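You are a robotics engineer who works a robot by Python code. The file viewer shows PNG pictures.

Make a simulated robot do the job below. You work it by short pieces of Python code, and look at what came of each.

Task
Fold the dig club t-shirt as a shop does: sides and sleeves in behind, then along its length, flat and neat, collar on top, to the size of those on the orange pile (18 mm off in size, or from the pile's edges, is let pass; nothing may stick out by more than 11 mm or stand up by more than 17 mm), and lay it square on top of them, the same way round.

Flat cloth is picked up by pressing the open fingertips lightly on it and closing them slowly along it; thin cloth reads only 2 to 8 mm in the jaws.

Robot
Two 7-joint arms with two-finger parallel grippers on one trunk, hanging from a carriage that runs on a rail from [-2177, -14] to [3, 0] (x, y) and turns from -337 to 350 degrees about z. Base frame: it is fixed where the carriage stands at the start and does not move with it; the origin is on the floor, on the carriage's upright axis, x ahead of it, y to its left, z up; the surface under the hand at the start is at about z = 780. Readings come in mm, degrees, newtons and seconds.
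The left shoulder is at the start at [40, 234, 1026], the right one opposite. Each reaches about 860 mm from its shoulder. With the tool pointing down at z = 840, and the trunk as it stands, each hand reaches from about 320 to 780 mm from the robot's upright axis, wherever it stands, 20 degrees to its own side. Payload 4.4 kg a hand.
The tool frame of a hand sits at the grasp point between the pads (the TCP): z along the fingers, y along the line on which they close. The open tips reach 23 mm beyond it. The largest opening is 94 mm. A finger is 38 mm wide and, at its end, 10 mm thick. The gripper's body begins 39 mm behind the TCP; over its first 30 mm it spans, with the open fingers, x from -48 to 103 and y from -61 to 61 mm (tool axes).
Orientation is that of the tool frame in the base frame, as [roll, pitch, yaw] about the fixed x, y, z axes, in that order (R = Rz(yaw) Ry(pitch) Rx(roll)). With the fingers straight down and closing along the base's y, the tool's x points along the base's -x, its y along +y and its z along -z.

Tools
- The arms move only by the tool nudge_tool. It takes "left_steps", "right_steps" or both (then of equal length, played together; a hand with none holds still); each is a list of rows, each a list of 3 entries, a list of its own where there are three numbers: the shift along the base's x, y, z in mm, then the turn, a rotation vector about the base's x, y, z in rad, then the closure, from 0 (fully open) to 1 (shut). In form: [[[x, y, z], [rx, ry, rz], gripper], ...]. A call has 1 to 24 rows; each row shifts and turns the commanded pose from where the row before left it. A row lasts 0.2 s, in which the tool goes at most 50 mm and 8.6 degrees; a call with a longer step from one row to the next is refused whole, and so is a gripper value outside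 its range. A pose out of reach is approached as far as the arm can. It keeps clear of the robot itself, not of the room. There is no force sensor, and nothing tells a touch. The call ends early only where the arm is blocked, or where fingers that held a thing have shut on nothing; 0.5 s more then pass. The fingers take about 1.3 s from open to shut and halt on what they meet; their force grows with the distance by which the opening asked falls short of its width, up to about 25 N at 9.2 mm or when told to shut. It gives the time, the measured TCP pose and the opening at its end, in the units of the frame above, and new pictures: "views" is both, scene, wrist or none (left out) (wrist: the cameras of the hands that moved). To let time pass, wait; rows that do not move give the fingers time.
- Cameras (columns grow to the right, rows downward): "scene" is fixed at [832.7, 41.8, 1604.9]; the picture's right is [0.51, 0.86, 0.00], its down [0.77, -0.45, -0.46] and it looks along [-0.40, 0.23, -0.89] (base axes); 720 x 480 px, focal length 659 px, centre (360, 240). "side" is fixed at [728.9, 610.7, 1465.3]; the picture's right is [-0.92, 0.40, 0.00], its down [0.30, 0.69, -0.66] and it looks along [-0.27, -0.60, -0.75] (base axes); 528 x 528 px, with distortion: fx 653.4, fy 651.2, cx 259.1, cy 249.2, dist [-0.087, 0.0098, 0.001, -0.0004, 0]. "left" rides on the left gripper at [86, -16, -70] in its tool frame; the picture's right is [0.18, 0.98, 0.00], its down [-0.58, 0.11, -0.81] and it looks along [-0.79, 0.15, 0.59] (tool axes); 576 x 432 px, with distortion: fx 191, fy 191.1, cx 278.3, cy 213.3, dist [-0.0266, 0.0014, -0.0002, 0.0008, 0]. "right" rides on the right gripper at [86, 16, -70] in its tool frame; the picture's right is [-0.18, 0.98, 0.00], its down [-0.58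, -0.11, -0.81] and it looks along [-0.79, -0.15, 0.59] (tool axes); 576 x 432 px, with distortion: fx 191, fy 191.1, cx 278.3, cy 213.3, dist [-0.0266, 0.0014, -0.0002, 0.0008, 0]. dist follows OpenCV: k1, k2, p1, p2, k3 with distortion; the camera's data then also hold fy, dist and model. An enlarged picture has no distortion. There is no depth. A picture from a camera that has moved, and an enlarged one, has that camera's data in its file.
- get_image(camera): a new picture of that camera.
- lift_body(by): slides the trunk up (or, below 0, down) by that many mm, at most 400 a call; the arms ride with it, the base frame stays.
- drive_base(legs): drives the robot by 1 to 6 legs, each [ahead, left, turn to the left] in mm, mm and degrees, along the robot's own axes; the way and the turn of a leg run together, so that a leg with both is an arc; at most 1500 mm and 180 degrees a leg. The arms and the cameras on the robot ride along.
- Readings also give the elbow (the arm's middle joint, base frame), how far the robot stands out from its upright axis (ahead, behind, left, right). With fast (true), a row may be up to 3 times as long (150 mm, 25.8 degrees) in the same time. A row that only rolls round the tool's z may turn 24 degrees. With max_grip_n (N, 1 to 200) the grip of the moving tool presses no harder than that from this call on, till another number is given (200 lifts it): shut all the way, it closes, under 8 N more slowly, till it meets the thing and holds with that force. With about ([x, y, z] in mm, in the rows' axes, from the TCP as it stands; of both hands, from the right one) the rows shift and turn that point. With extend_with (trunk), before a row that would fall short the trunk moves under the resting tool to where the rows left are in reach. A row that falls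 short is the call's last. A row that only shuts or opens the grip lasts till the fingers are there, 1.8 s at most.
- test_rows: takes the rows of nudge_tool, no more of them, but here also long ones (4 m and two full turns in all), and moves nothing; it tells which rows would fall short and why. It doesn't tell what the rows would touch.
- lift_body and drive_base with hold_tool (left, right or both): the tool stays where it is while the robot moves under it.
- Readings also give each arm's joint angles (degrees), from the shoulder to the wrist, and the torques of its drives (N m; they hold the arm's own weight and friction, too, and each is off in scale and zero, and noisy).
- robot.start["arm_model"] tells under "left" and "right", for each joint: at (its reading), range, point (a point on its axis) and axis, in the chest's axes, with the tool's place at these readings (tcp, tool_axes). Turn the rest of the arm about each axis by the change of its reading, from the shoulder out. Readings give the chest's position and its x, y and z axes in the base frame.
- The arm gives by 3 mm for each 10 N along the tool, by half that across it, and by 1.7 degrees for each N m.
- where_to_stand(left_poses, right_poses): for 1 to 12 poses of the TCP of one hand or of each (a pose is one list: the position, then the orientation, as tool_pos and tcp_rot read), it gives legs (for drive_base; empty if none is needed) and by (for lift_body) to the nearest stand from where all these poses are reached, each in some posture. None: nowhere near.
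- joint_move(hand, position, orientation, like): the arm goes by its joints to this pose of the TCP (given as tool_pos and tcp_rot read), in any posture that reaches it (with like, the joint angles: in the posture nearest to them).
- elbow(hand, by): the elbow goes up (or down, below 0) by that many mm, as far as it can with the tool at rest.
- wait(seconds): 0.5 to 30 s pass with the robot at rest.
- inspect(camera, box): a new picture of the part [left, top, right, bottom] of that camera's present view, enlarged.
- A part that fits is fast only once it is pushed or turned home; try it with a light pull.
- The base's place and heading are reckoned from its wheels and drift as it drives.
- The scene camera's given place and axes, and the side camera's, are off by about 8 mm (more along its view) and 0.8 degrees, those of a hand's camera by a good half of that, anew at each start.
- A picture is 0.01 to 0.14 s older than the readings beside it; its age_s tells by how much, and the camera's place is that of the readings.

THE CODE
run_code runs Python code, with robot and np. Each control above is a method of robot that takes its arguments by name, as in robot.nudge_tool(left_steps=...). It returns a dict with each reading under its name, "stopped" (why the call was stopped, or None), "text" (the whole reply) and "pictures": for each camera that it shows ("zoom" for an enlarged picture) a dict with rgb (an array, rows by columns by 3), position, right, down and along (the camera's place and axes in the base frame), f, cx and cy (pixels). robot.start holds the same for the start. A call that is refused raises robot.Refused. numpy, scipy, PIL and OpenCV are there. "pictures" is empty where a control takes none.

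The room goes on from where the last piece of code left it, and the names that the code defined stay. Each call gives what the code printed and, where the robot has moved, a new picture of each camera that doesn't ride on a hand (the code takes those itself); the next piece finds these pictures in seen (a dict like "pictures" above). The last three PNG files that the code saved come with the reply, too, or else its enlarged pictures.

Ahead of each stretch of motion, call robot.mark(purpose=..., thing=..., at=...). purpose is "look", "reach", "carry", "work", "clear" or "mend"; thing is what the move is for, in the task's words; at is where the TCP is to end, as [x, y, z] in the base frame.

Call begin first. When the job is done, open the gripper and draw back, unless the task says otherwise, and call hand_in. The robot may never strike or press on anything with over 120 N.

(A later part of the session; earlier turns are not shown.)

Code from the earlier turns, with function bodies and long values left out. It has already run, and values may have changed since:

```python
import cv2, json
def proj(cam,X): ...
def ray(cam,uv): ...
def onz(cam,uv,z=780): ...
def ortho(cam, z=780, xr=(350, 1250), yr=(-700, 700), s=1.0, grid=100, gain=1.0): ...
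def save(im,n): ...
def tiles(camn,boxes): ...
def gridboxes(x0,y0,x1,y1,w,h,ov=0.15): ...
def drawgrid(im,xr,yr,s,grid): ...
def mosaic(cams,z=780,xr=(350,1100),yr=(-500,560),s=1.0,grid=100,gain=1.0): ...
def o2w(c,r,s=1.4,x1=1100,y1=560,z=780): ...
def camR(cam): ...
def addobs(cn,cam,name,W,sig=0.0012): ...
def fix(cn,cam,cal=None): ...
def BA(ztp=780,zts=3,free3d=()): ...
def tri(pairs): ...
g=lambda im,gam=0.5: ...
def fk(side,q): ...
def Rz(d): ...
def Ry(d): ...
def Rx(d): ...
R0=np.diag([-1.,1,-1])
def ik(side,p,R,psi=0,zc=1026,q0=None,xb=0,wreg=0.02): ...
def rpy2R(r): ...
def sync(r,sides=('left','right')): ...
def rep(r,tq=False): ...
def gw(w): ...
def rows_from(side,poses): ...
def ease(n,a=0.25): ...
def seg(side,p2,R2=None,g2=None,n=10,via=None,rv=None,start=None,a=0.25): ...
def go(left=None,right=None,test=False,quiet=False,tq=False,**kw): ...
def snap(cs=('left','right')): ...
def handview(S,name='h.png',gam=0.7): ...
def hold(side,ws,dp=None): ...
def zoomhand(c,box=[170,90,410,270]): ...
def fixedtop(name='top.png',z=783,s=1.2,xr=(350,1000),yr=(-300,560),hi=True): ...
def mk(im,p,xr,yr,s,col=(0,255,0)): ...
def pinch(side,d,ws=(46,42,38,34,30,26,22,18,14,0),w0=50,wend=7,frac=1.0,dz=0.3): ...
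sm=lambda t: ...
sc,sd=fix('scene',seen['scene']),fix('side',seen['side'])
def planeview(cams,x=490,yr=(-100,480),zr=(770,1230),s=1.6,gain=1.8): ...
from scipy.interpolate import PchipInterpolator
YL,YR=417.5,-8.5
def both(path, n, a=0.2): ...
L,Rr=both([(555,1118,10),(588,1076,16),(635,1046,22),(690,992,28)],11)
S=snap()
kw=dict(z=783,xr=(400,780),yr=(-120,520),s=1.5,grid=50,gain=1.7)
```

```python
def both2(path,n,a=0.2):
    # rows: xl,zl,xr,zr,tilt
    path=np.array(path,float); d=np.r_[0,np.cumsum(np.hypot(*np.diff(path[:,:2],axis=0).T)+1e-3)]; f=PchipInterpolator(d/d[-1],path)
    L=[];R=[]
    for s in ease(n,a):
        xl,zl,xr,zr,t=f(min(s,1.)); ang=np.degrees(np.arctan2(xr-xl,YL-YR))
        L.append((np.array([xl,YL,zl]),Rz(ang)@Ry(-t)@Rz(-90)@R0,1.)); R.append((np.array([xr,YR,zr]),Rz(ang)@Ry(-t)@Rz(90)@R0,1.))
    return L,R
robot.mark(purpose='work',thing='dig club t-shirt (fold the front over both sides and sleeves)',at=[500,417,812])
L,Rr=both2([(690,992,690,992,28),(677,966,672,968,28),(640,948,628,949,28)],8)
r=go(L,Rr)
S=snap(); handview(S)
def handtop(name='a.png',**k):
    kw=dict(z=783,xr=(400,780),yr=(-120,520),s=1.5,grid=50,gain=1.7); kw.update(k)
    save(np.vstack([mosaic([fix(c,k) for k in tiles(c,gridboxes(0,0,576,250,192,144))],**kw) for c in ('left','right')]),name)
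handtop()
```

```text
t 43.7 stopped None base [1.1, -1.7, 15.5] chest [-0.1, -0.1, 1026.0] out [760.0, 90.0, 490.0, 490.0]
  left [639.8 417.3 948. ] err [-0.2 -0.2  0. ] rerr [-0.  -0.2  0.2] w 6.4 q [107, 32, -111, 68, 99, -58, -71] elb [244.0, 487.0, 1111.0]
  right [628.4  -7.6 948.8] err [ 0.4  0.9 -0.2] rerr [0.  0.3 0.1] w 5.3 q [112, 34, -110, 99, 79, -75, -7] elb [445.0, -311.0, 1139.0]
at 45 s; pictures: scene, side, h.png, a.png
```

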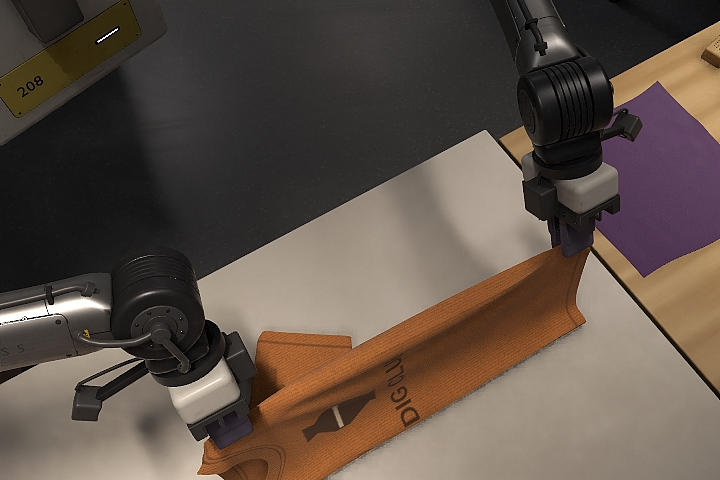

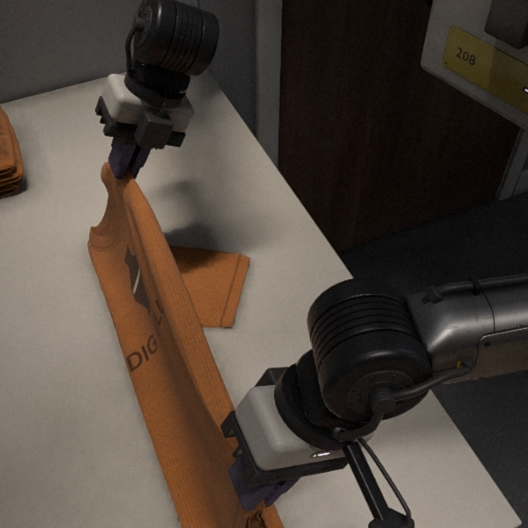

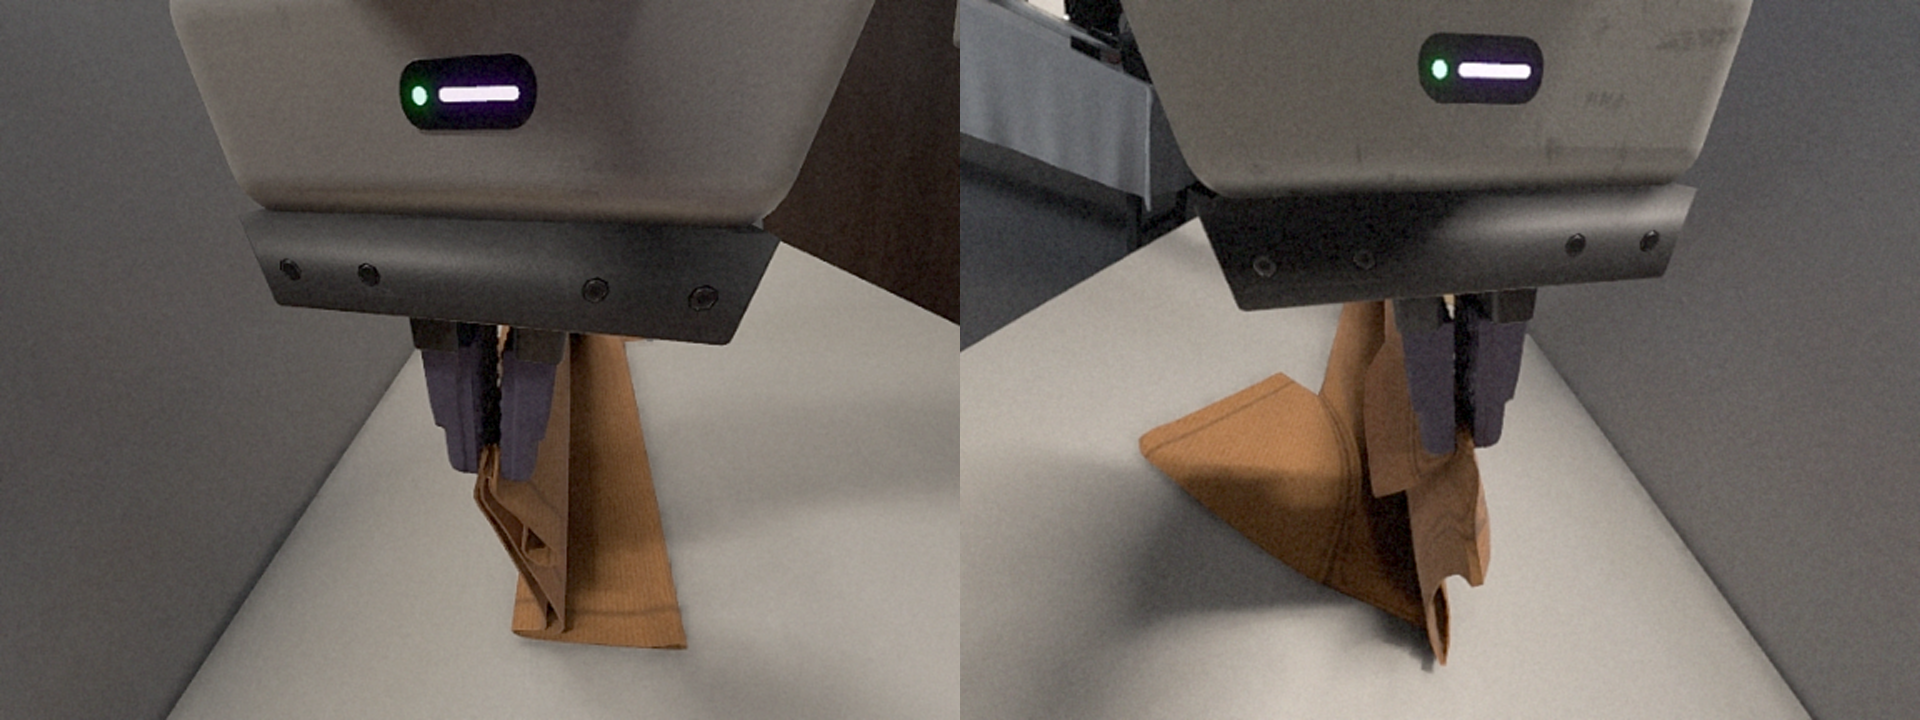

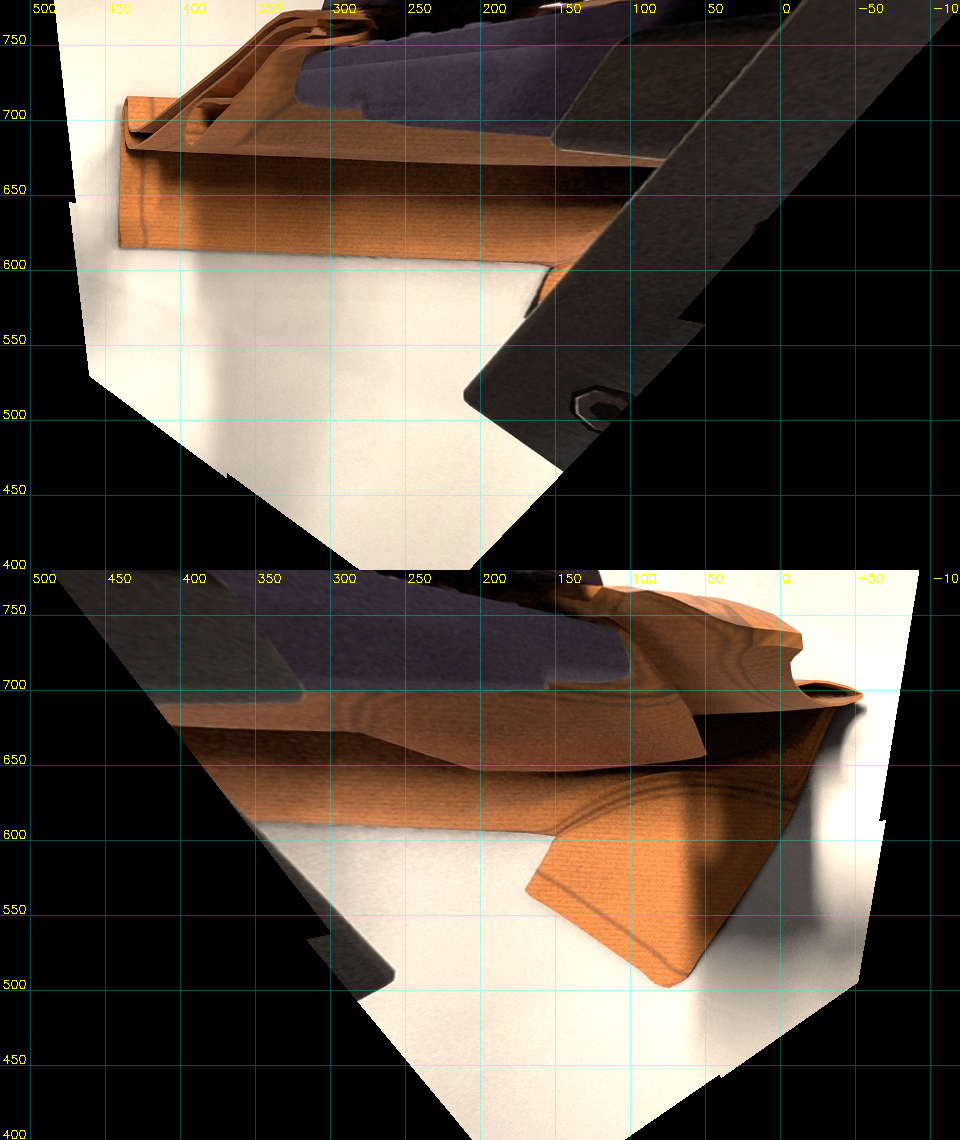

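```python
fixedtop(z=790,s=1.5,xr=(400,780),yr=(-120,520))
save(np.hstack([zoomhand('left',[160,10,340,145]),zoomhand('right',[240,10,460,175])]),'z.png')
```

```text
at 45 s; pictures: top.png, z.png
```

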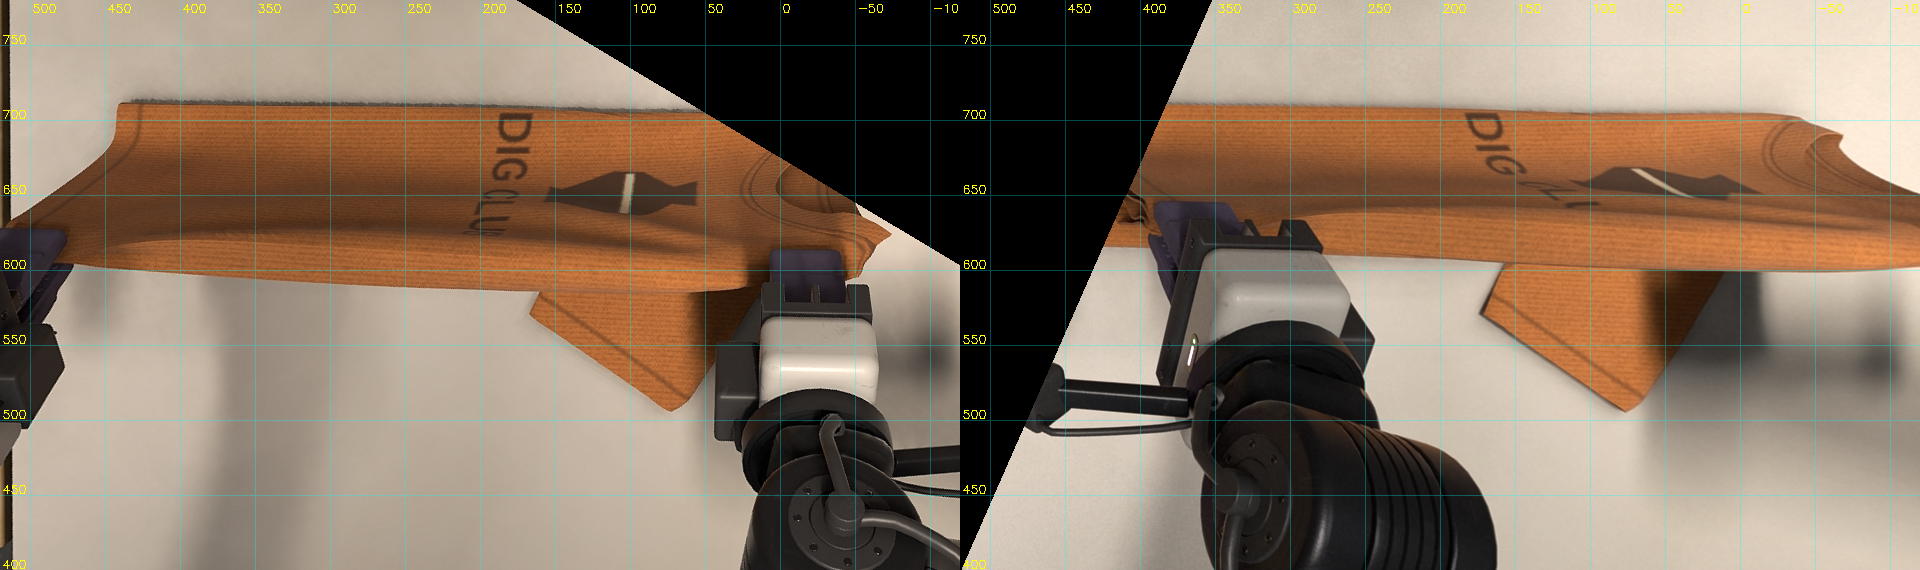

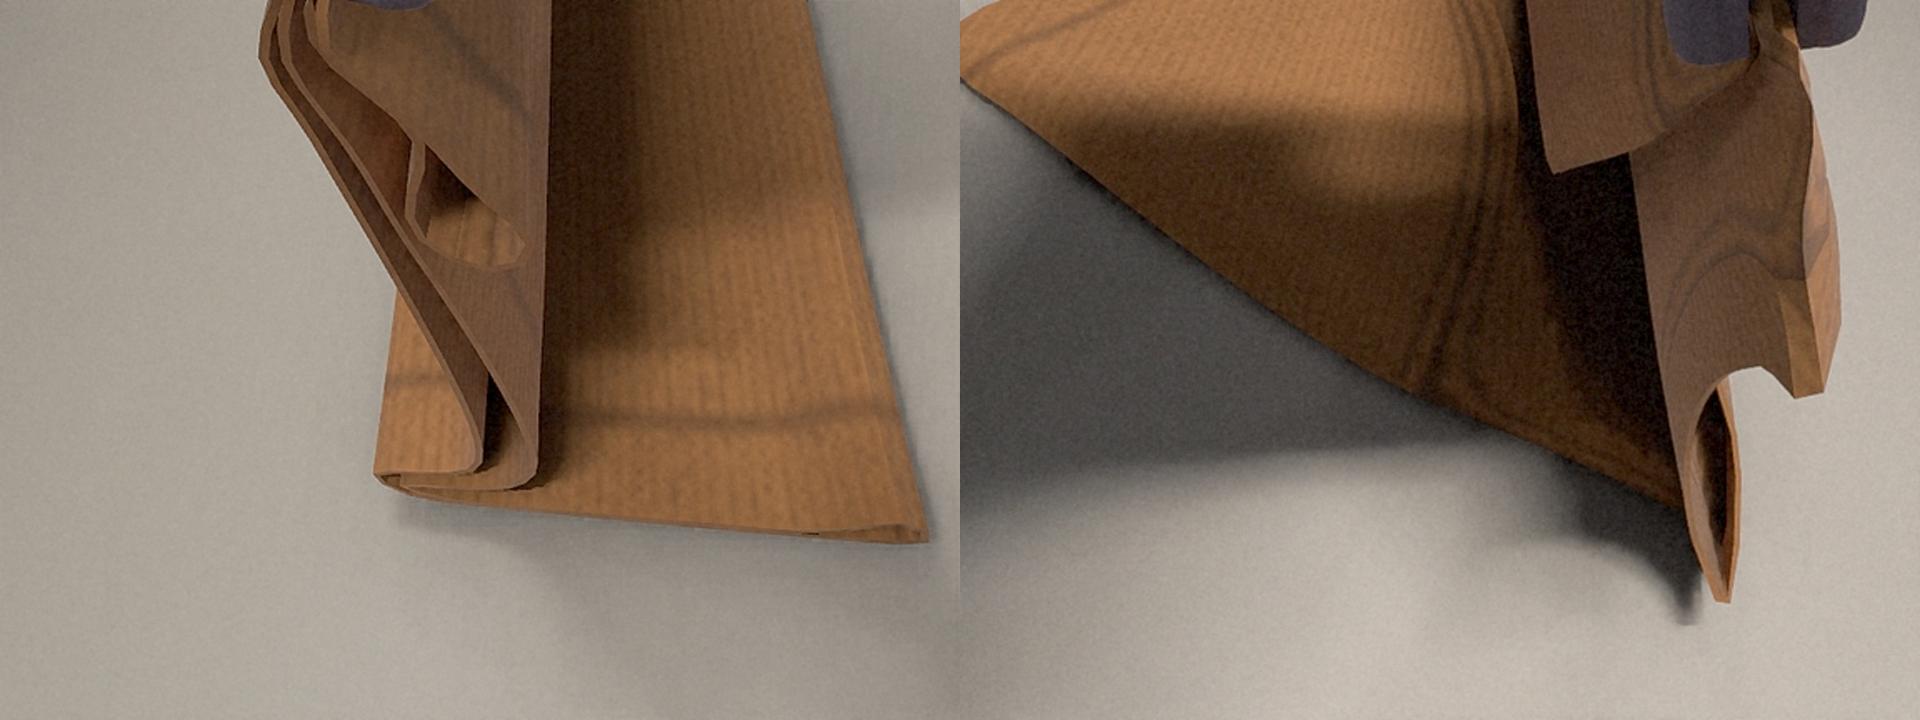

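```python
robot.mark(purpose='mend',thing='dig club t-shirt (roll the second side fold back by 20 mm)',at=[655,417,992])
L,Rr=both2([(640,948,628,949,28),(648,974,634,975,28),(653,992,637,993,28)],6)
r=go(L,Rr)
fixedtop(z=790,s=1.5,xr=(400,780),yr=(-120,520))
save(np.hstack([zoomhand('left',[160,10,400,190]),zoomhand('right',[240,10,480,190])]),'z.png')
```

```text
t 46.2 stopped None base [1.1, -1.7, 15.5] chest [-0.1, 0.1, 1026.7] out [770.0, 90.0, 470.0, 490.0]
  left [653.  418.  992.9] err [0.  0.5 0.9] rerr [-0.1 -0.1  0.3] w 6.4 q [109, 29, -109, 60, 103, -62, -76] elb [254.0, 470.0, 1128.0]
  right [636.9  -6.8 993.2] err [-0.1  1.7  0.2] rerr [-0.2 -0.1  0.3] w 5.3 q [115, 32, -109, 95, 83, -78, -10] elb [439.0, -306.0, 1160.0]
at 47 s; pictures: scene, side, top.png, z.png
```

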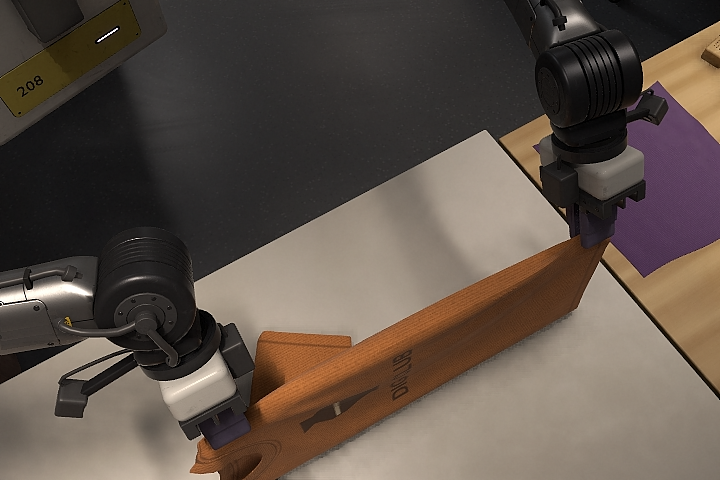

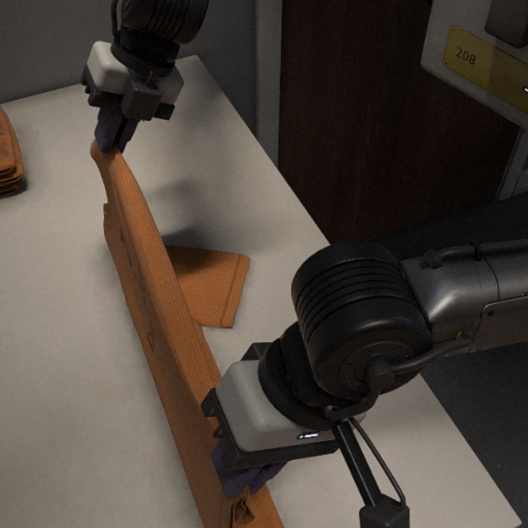

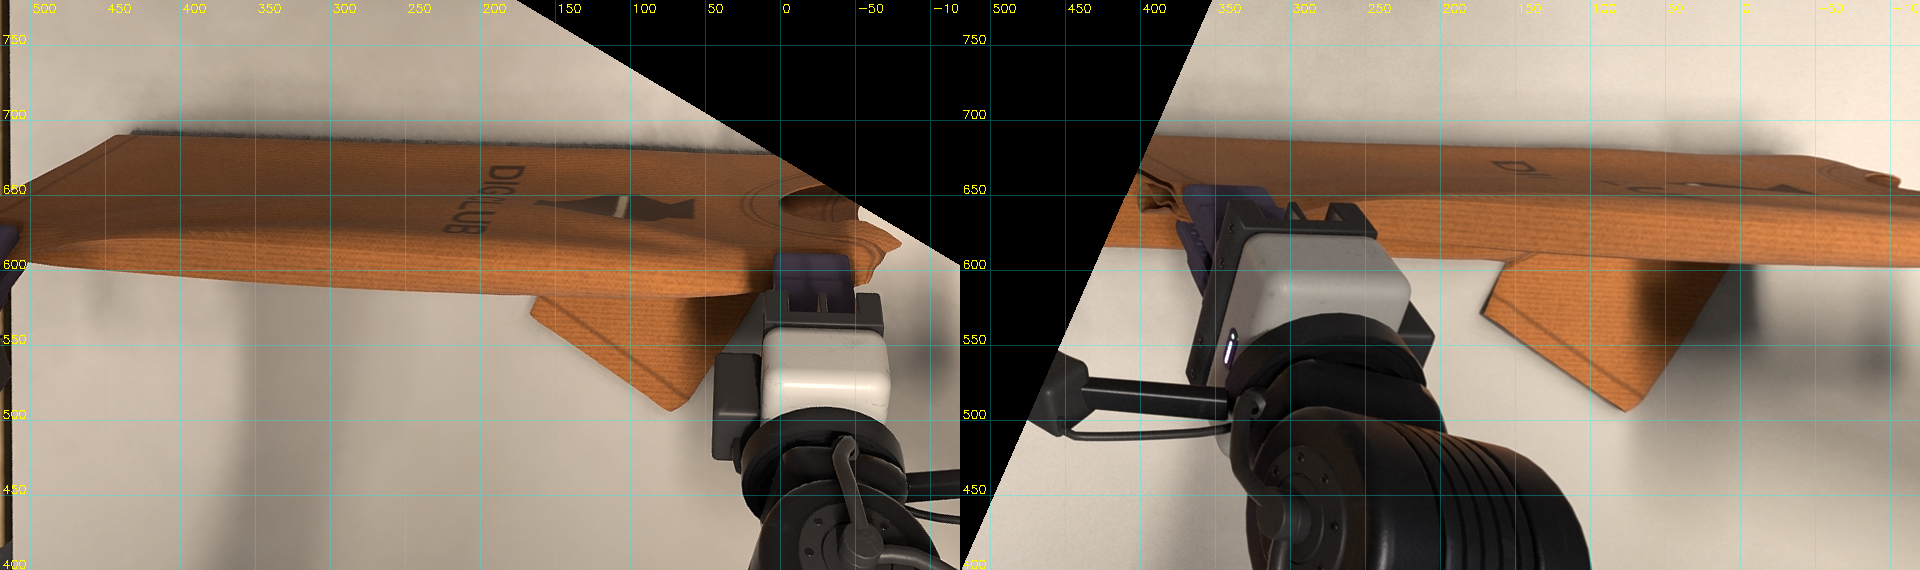

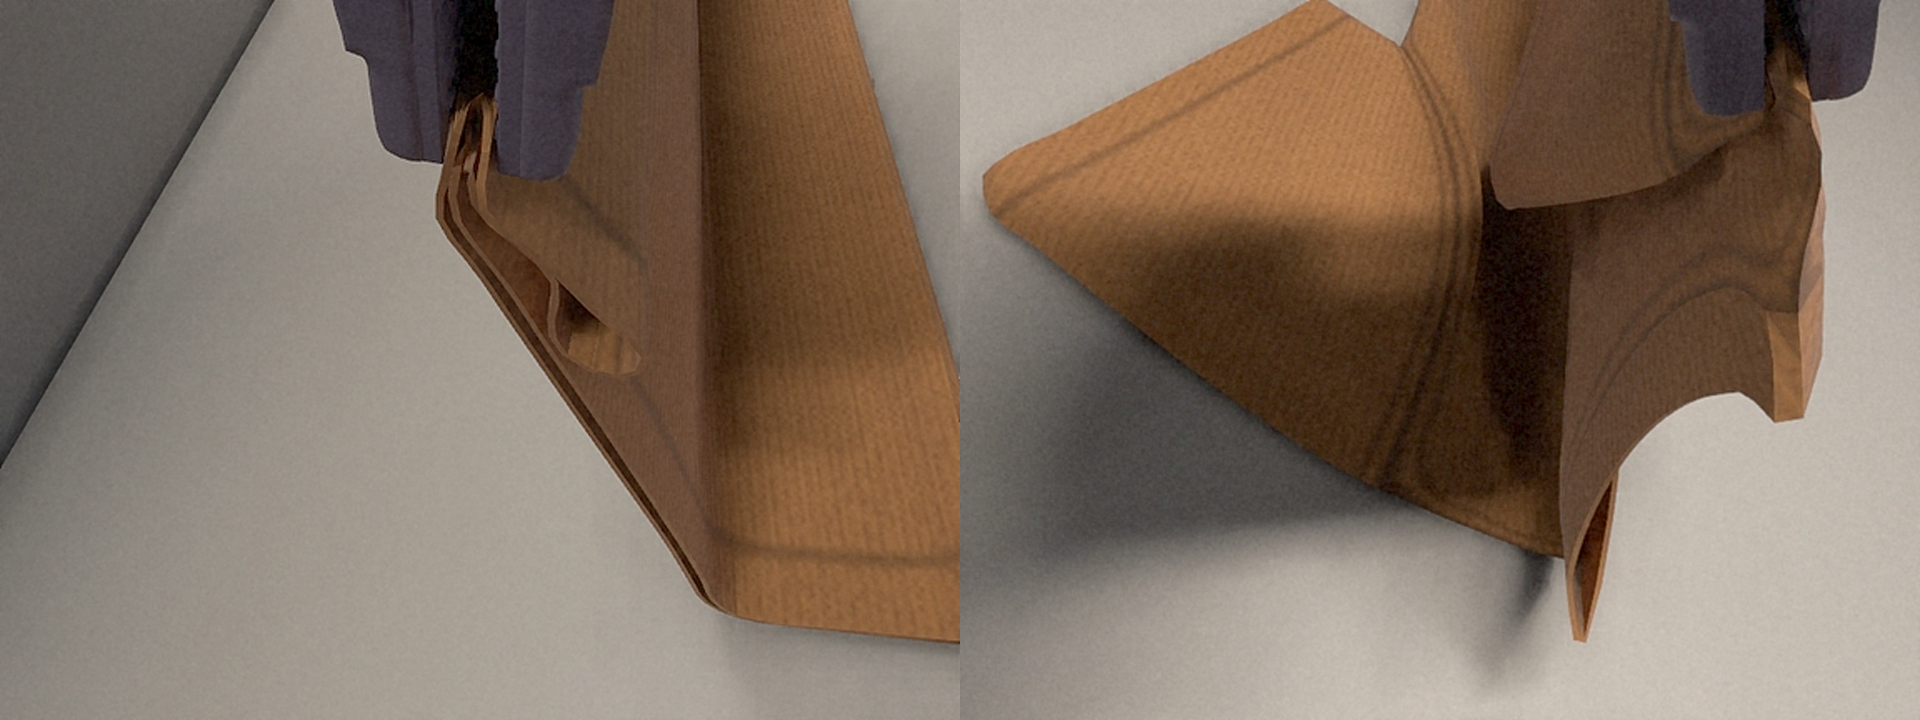

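```python
robot.mark(purpose='work',thing='dig club t-shirt (fold the front over both sides and sleeves)',at=[497,417,812])
L,Rr=both2([(653,992,637,993,28),(646,973,628,974,28),(618,947,599,947,28),(579,906,560,906,28)],10)
r=go(L,Rr)
fixedtop(z=790,s=1.5,xr=(400,780),yr=(-120,520))
save(np.hstack([zoomhand('left',[160,10,400,190]),zoomhand('right',[240,10,480,190])]),'z.png')
```

```text
t 49.2 stopped None base [1.1, -1.7, 15.5] chest [-0.1, 0.0, 1025.3] out [700.0, 90.0, 540.0, 500.0]
  left [578.2 418.  906.2] err [-0.8  0.5  0.2] rerr [-0.1 -0.1  0.2] w 6.4 q [108, 41, -115, 86, 92, -53, -62] elb [199.0, 529.0, 1107.0]
  right [560.   -7.2 905.7] err [ 0.   1.3 -0.3] rerr [-0.3  0.   0.2] w 5.1 q [111, 34, -113, 113, 74, -77, 8] elb [445.0, -317.0, 1132.0]
at 50 s; pictures: scene, side, top.png, z.png
```

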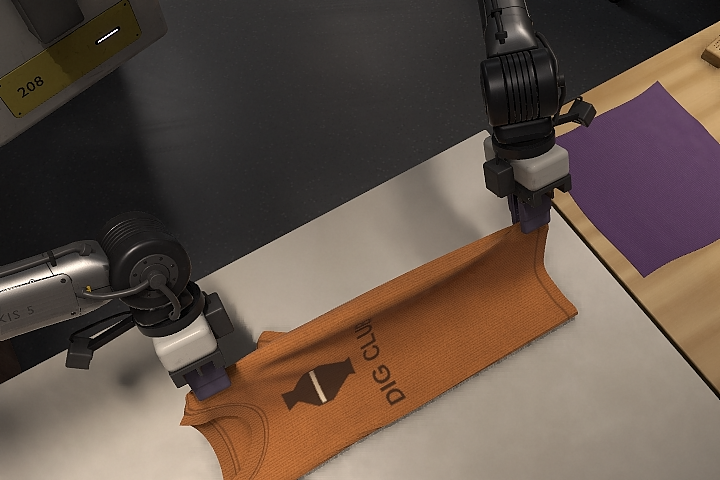

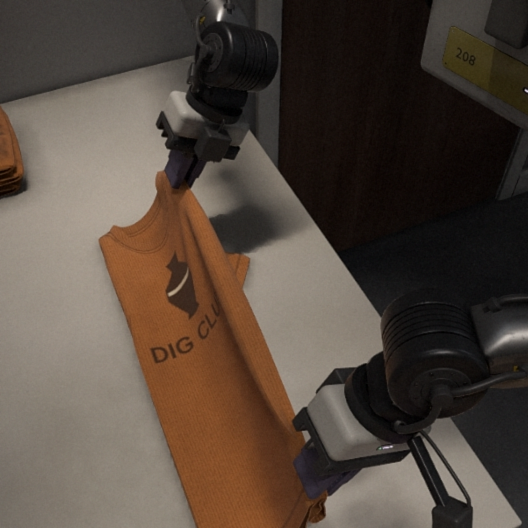

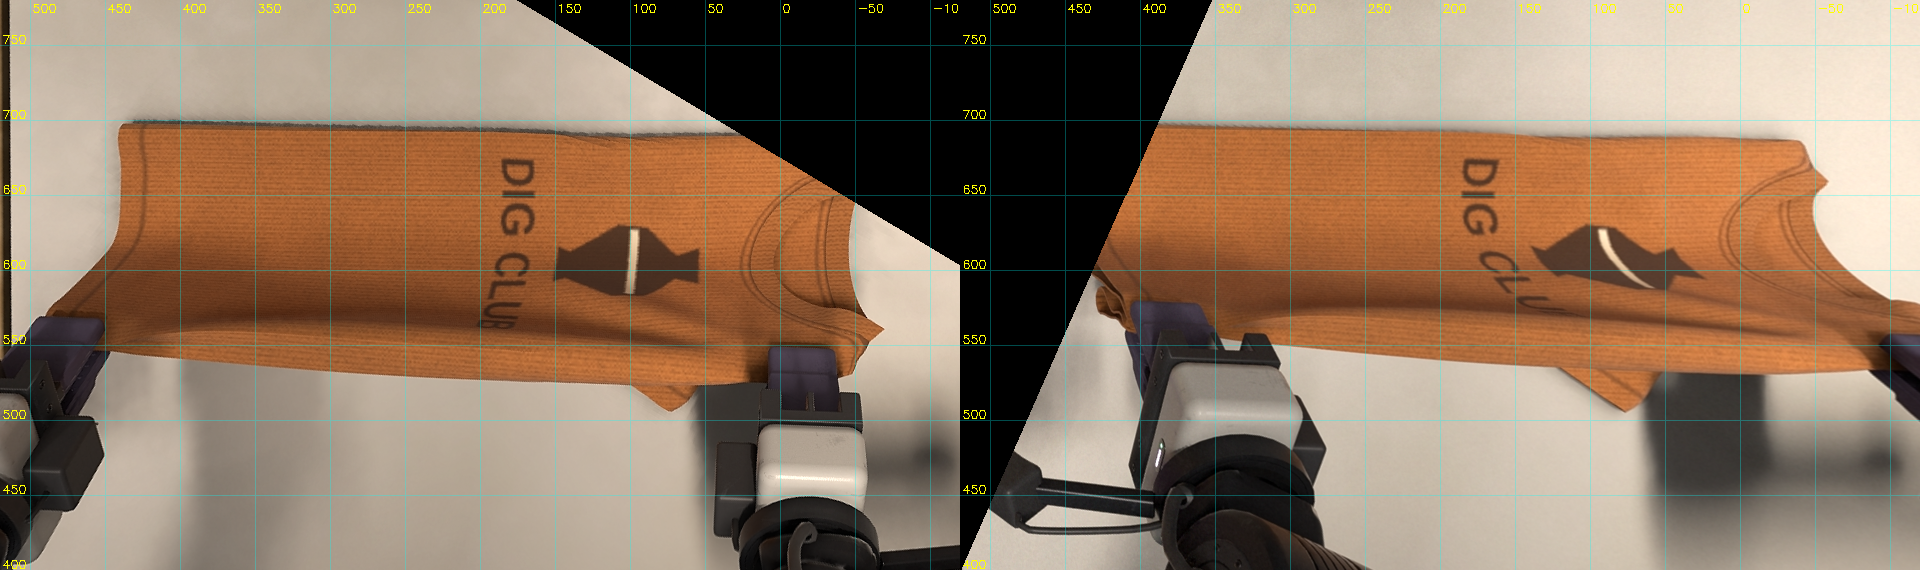

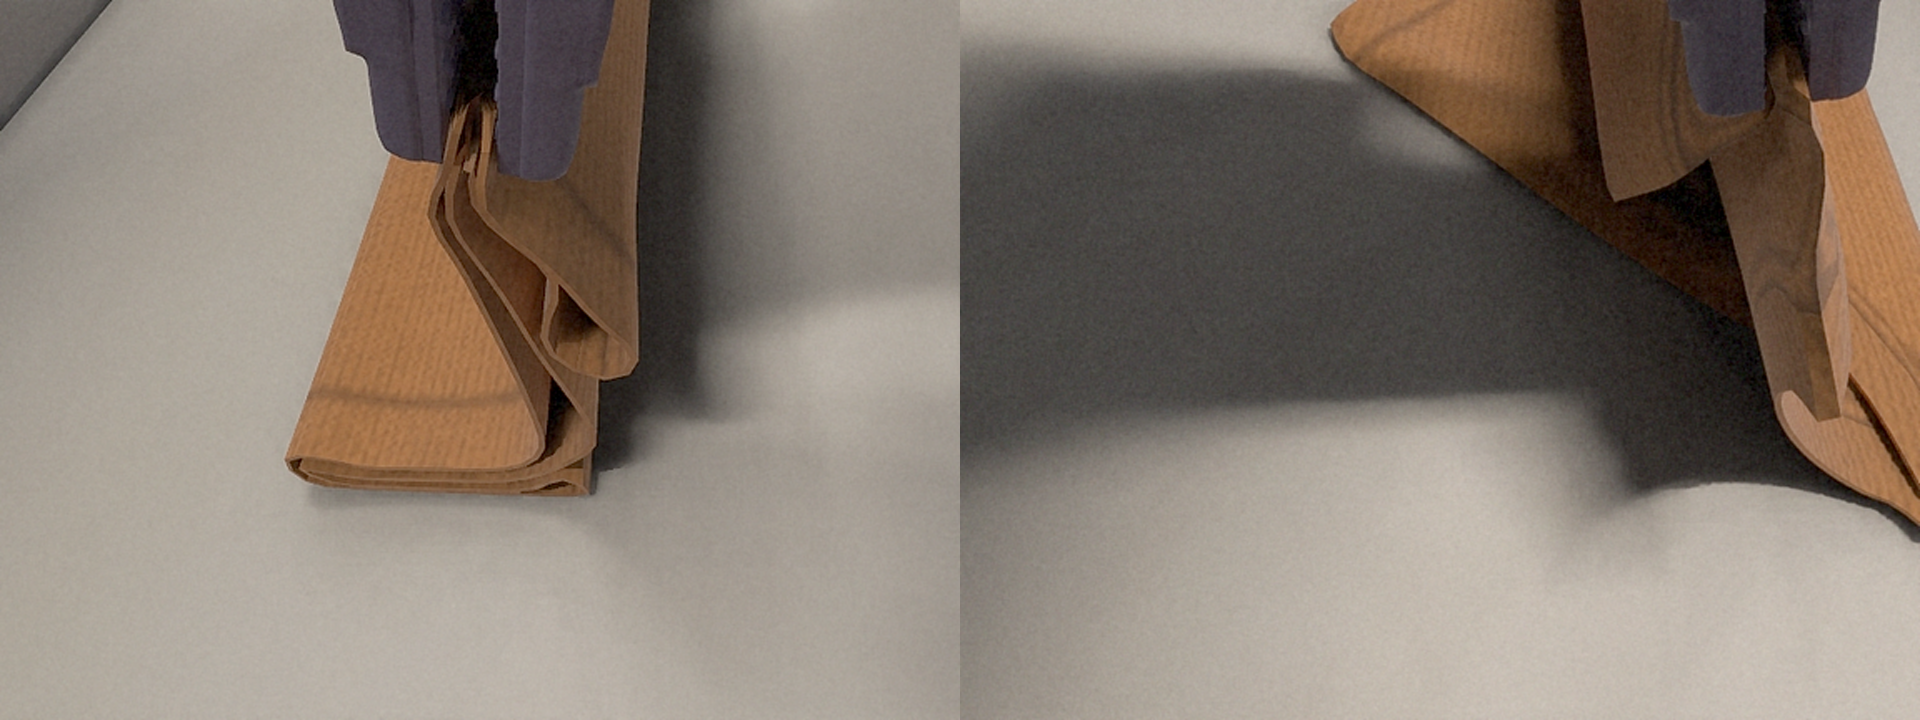

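```python
za=robot.inspect(camera='scene',box=[150,340,360,480])['pictures']['zoom']
zb=robot.inspect(camera='side',box=[90,140,260,310])['pictures']['zoom']
zc=robot.inspect(camera='right',box=[200,10,400,160])['pictures']['zoom']
save(np.hstack([g(za['rgb'],.7),np.pad(g(zb['rgb'],.6),((0,0),(0,0),(0,0)))[:za['rgb'].shape[0]]]),'a.png')
save(cv2.resize(g(zc['rgb'],.55),None,fx=2,fy=2,interpolation=cv2.INTER_CUBIC),'b.png')
print(za['rgb'].shape,zb['rgb'].shape,zc['rgb'].shape)
```

```text
(480, 720, 3) (528, 528, 3) (435, 576, 3)
at 50 s; pictures: a.png, b.png
```

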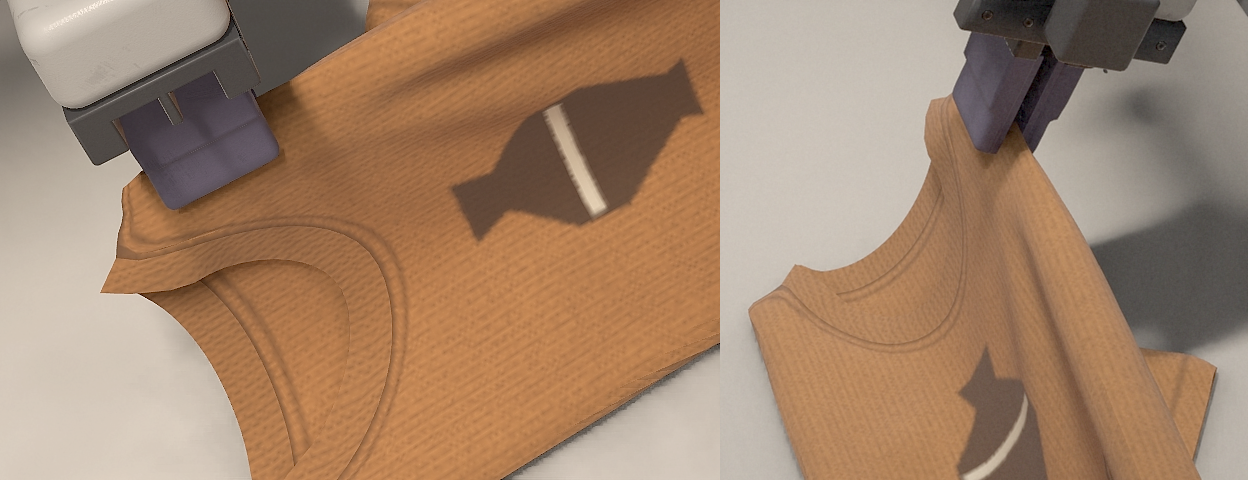

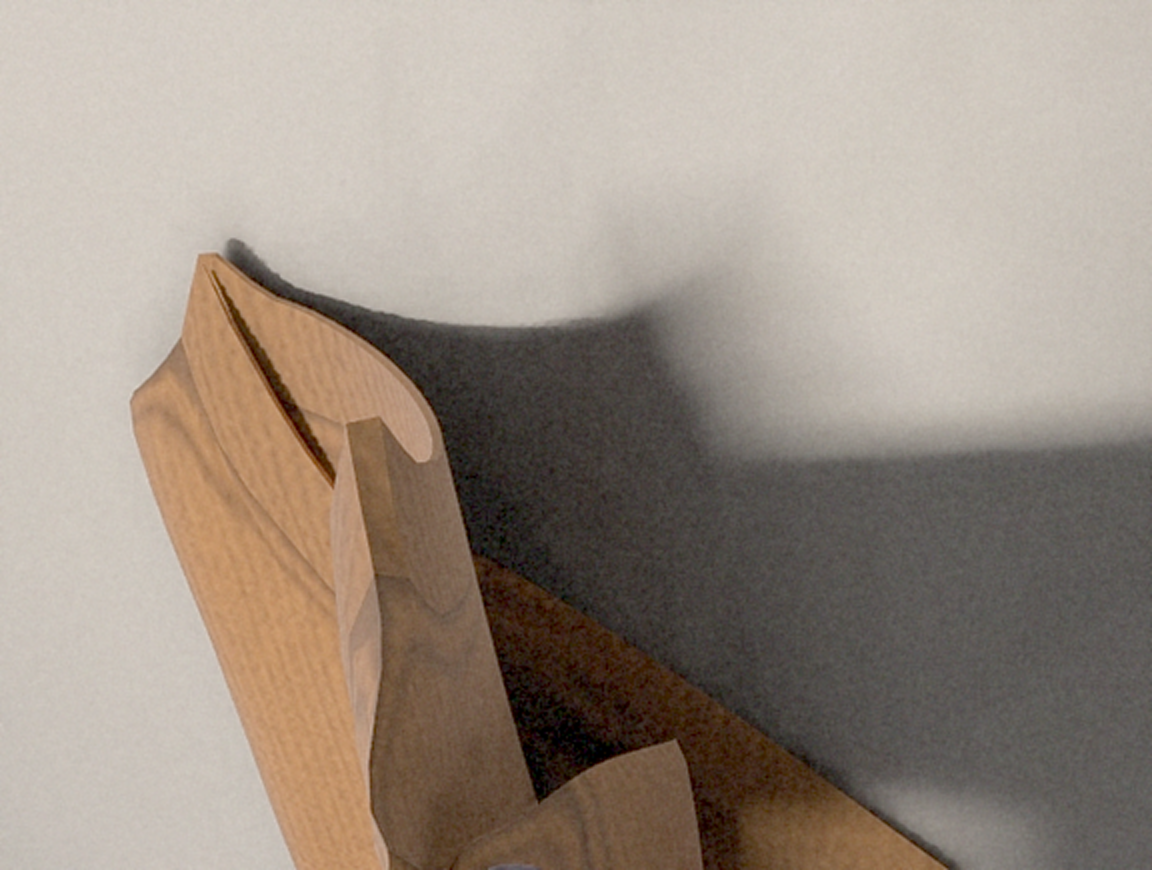

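```python
a_,b_,c_=fix('scene',za),fix('side',zb),fix('right',zc)
for nm,pr in dict(neckR=[(a_,(101,292)),(c_,(182,210))],neckL=[(b_,(75,266)),(c_,(103.5,127))],cornerL=[(b_,(30,308)),(c_,(66.5,198))],ridge=[(a_,(124,186)),(b_,(212,100))],
   bandL=[(a_,(600,214)),(b_,(243,476))],bandR=[(a_,(551,107)),(b_,(305,396))],neckbaseR=[(a_,(117,259)),(c_,(196,288))]).items():
    X,e=tri(pr); print(nm,X.round(1),e)
```

```text
neckR [583.4 -58.6 858.8] [1.3, 1.3]
neckL [658.5 -58.6 787.5] [1.2, 1.2]
cornerL [684.7 -40.5 788.7] [0.6, 0.6]
ridge [579.6 -34.1 891.5] [11.1, 11.1]
bandL [629.4  96.3 798.2] [1.0, 1.0]
bandR [598.6  97.2 837.1] [0.3, 0.3]
neckbaseR [578.8 -48.2 867.5] [2.0, 2.0]
at 50 s; pictures: none, as the robot has not moved
```

```python
YR=-7.5
L,Rr=both2([(579,906,560,906,28),(572,901,535,905,28)],6)
r=go(L,Rr)
fixedtop(z=790,s=1.5,xr=(400,780),yr=(-120,520))
save(np.hstack([zoomhand('left',[160,10,400,190]),zoomhand('right',[180,10,440,205])]),'z.png')
```

```text
t 51.3 stopped None base [1.1, -1.7, 15.5] chest [-0.2, -0.1, 1025.3] out [690.0, 90.0, 550.0, 500.0]
  left [571.4 417.4 900.9] err [-0.6 -0.1 -0.1] rerr [-0.2  0.1  0.2] w 6.4 q [108, 42, -115, 87, 92, -52, -64] elb [194.0, 534.0, 1103.0]
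  right [534.4  -5.9 904.9] err [-0.6  1.6 -0.1] rerr [-0.2 -0.1  0.1] w 5.1 q [112, 34, -112, 117, 74, -79, 15] elb [446.0, -314.0, 1134.0]
at 52 s; pictures: scene, side, top.png, z.png
```

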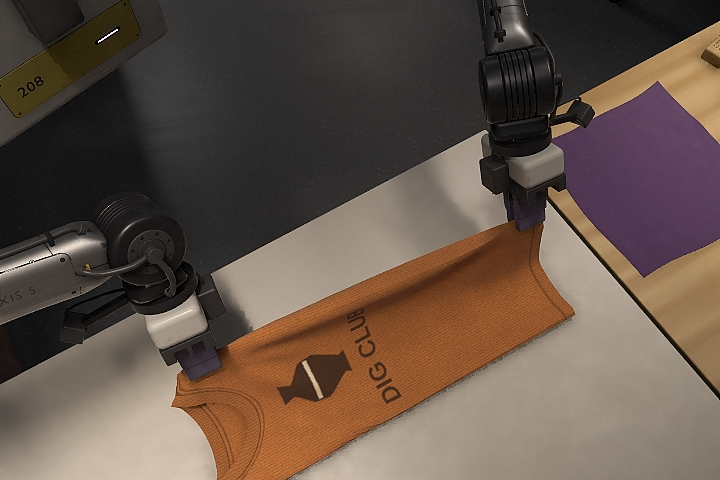

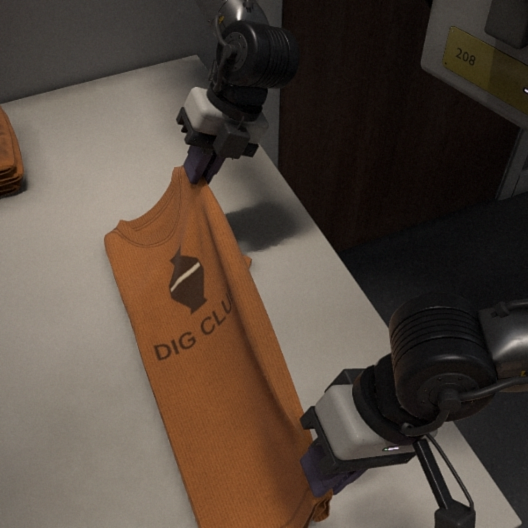

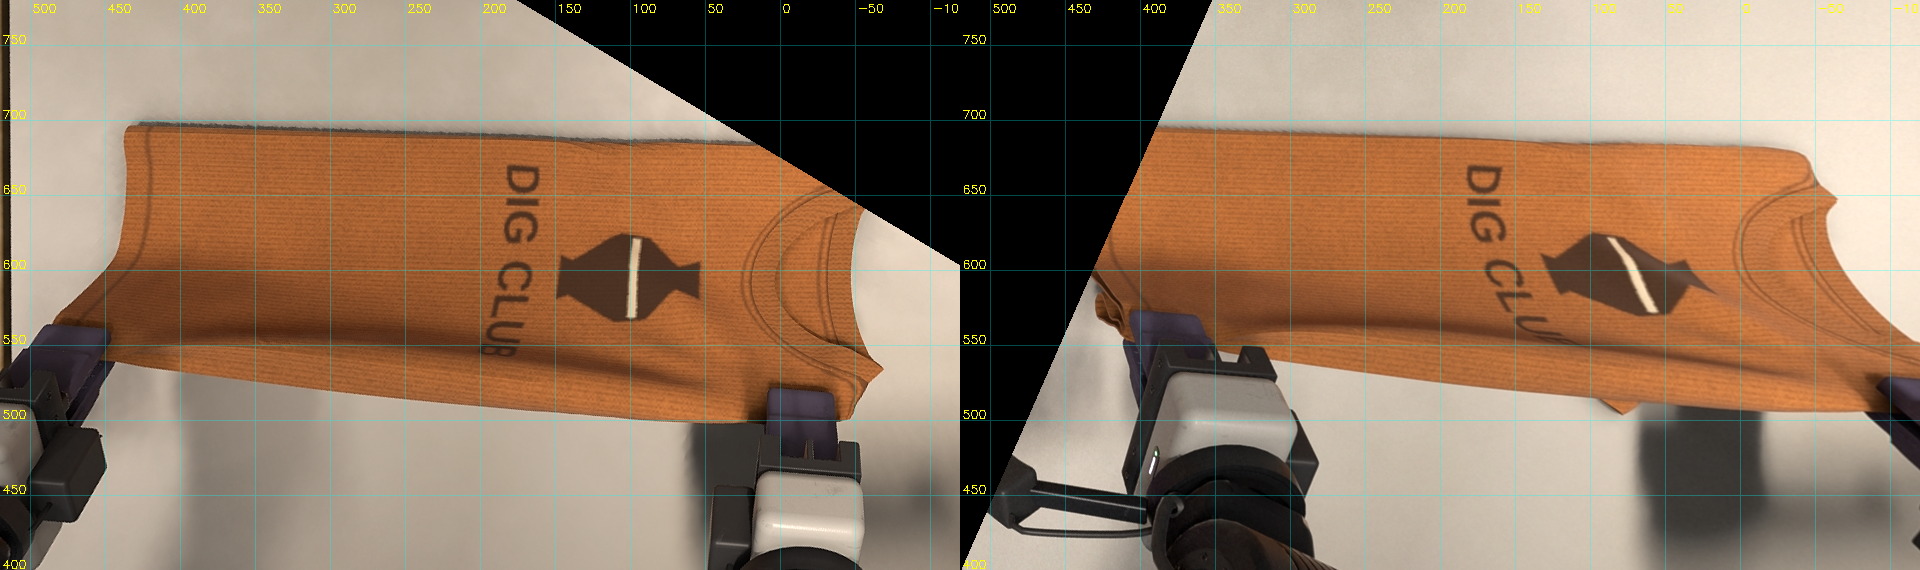

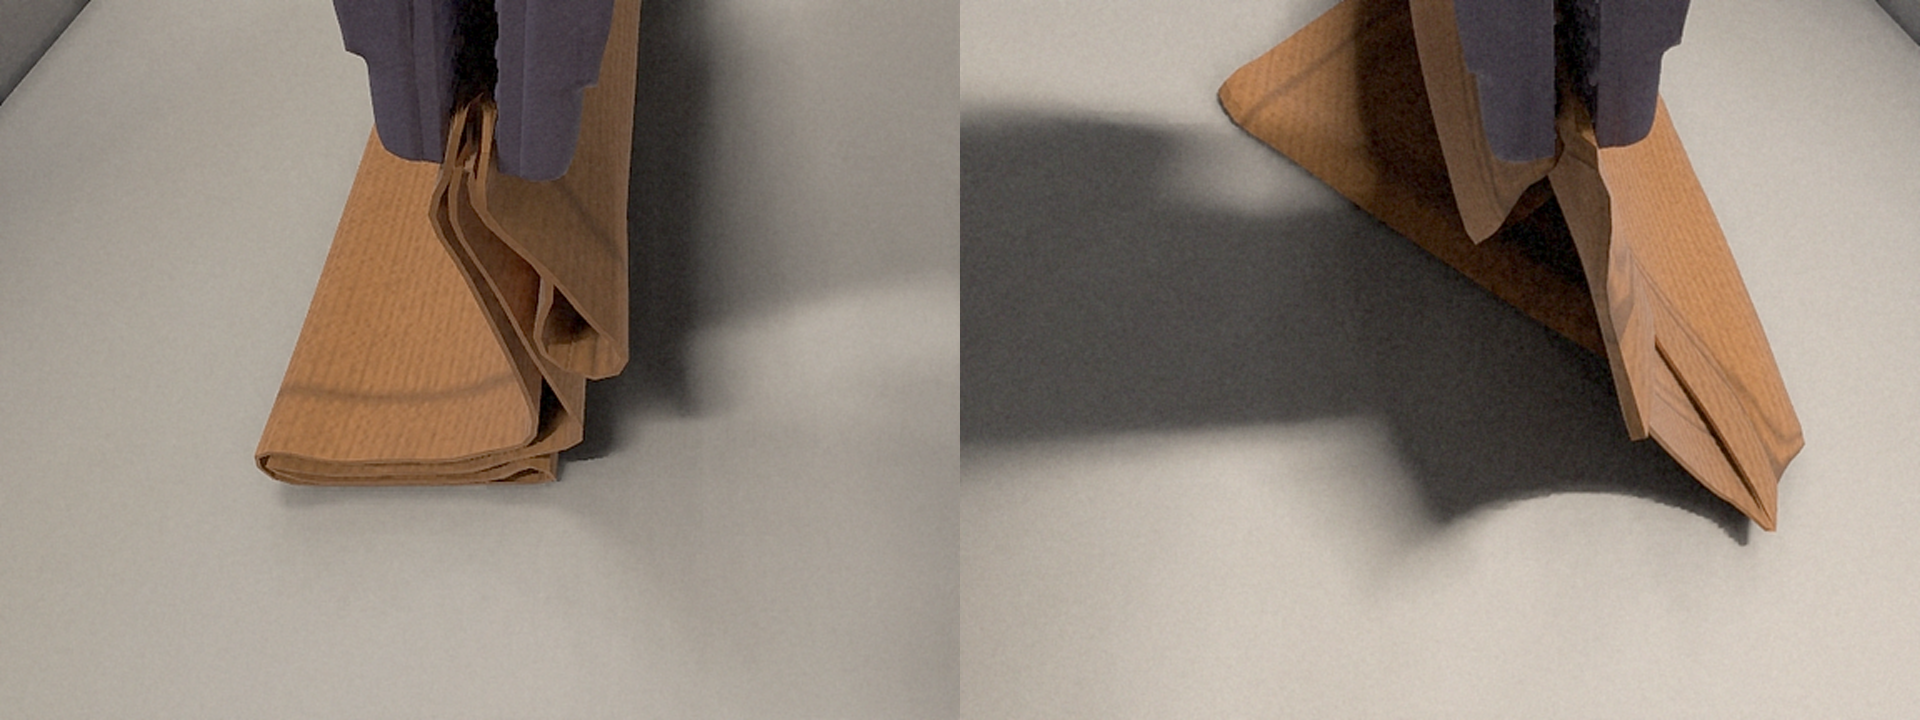

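```python
L,Rr=both2([(572,901,535,905,28),(566,873,548,874,32),(540,847,524,847,36)],9)
r=go(L,Rr)
fixedtop(z=790,s=1.5,xr=(400,780),yr=(-120,520))
save(np.hstack([zoomhand('left',[160,10,400,190]),zoomhand('right',[180,10,440,205])]),'z.png')
```

```text
t 53.7 stopped None base [1.1, -1.7, 15.5] chest [-0.2, -0.1, 1025.7] out [660.0, 90.0, 580.0, 490.0]
  left [539.  417.9 847.3] err [-1.   0.4  0.3] rerr [-0.  -0.1  0.3] w 6.4 q [105, 48, -119, 99, 71, -42, -45] elb [165.0, 558.0, 1081.0]
  right [523.   -5.9 846.7] err [-1.   1.6 -0.3] rerr [-0.1 -0.1  0.2] w 5.1 q [106, 32, -118, 122, 56, -79, 24] elb [457.0, -302.0, 1105.0]
at 54 s; pictures: scene, side, top.png, z.png
```

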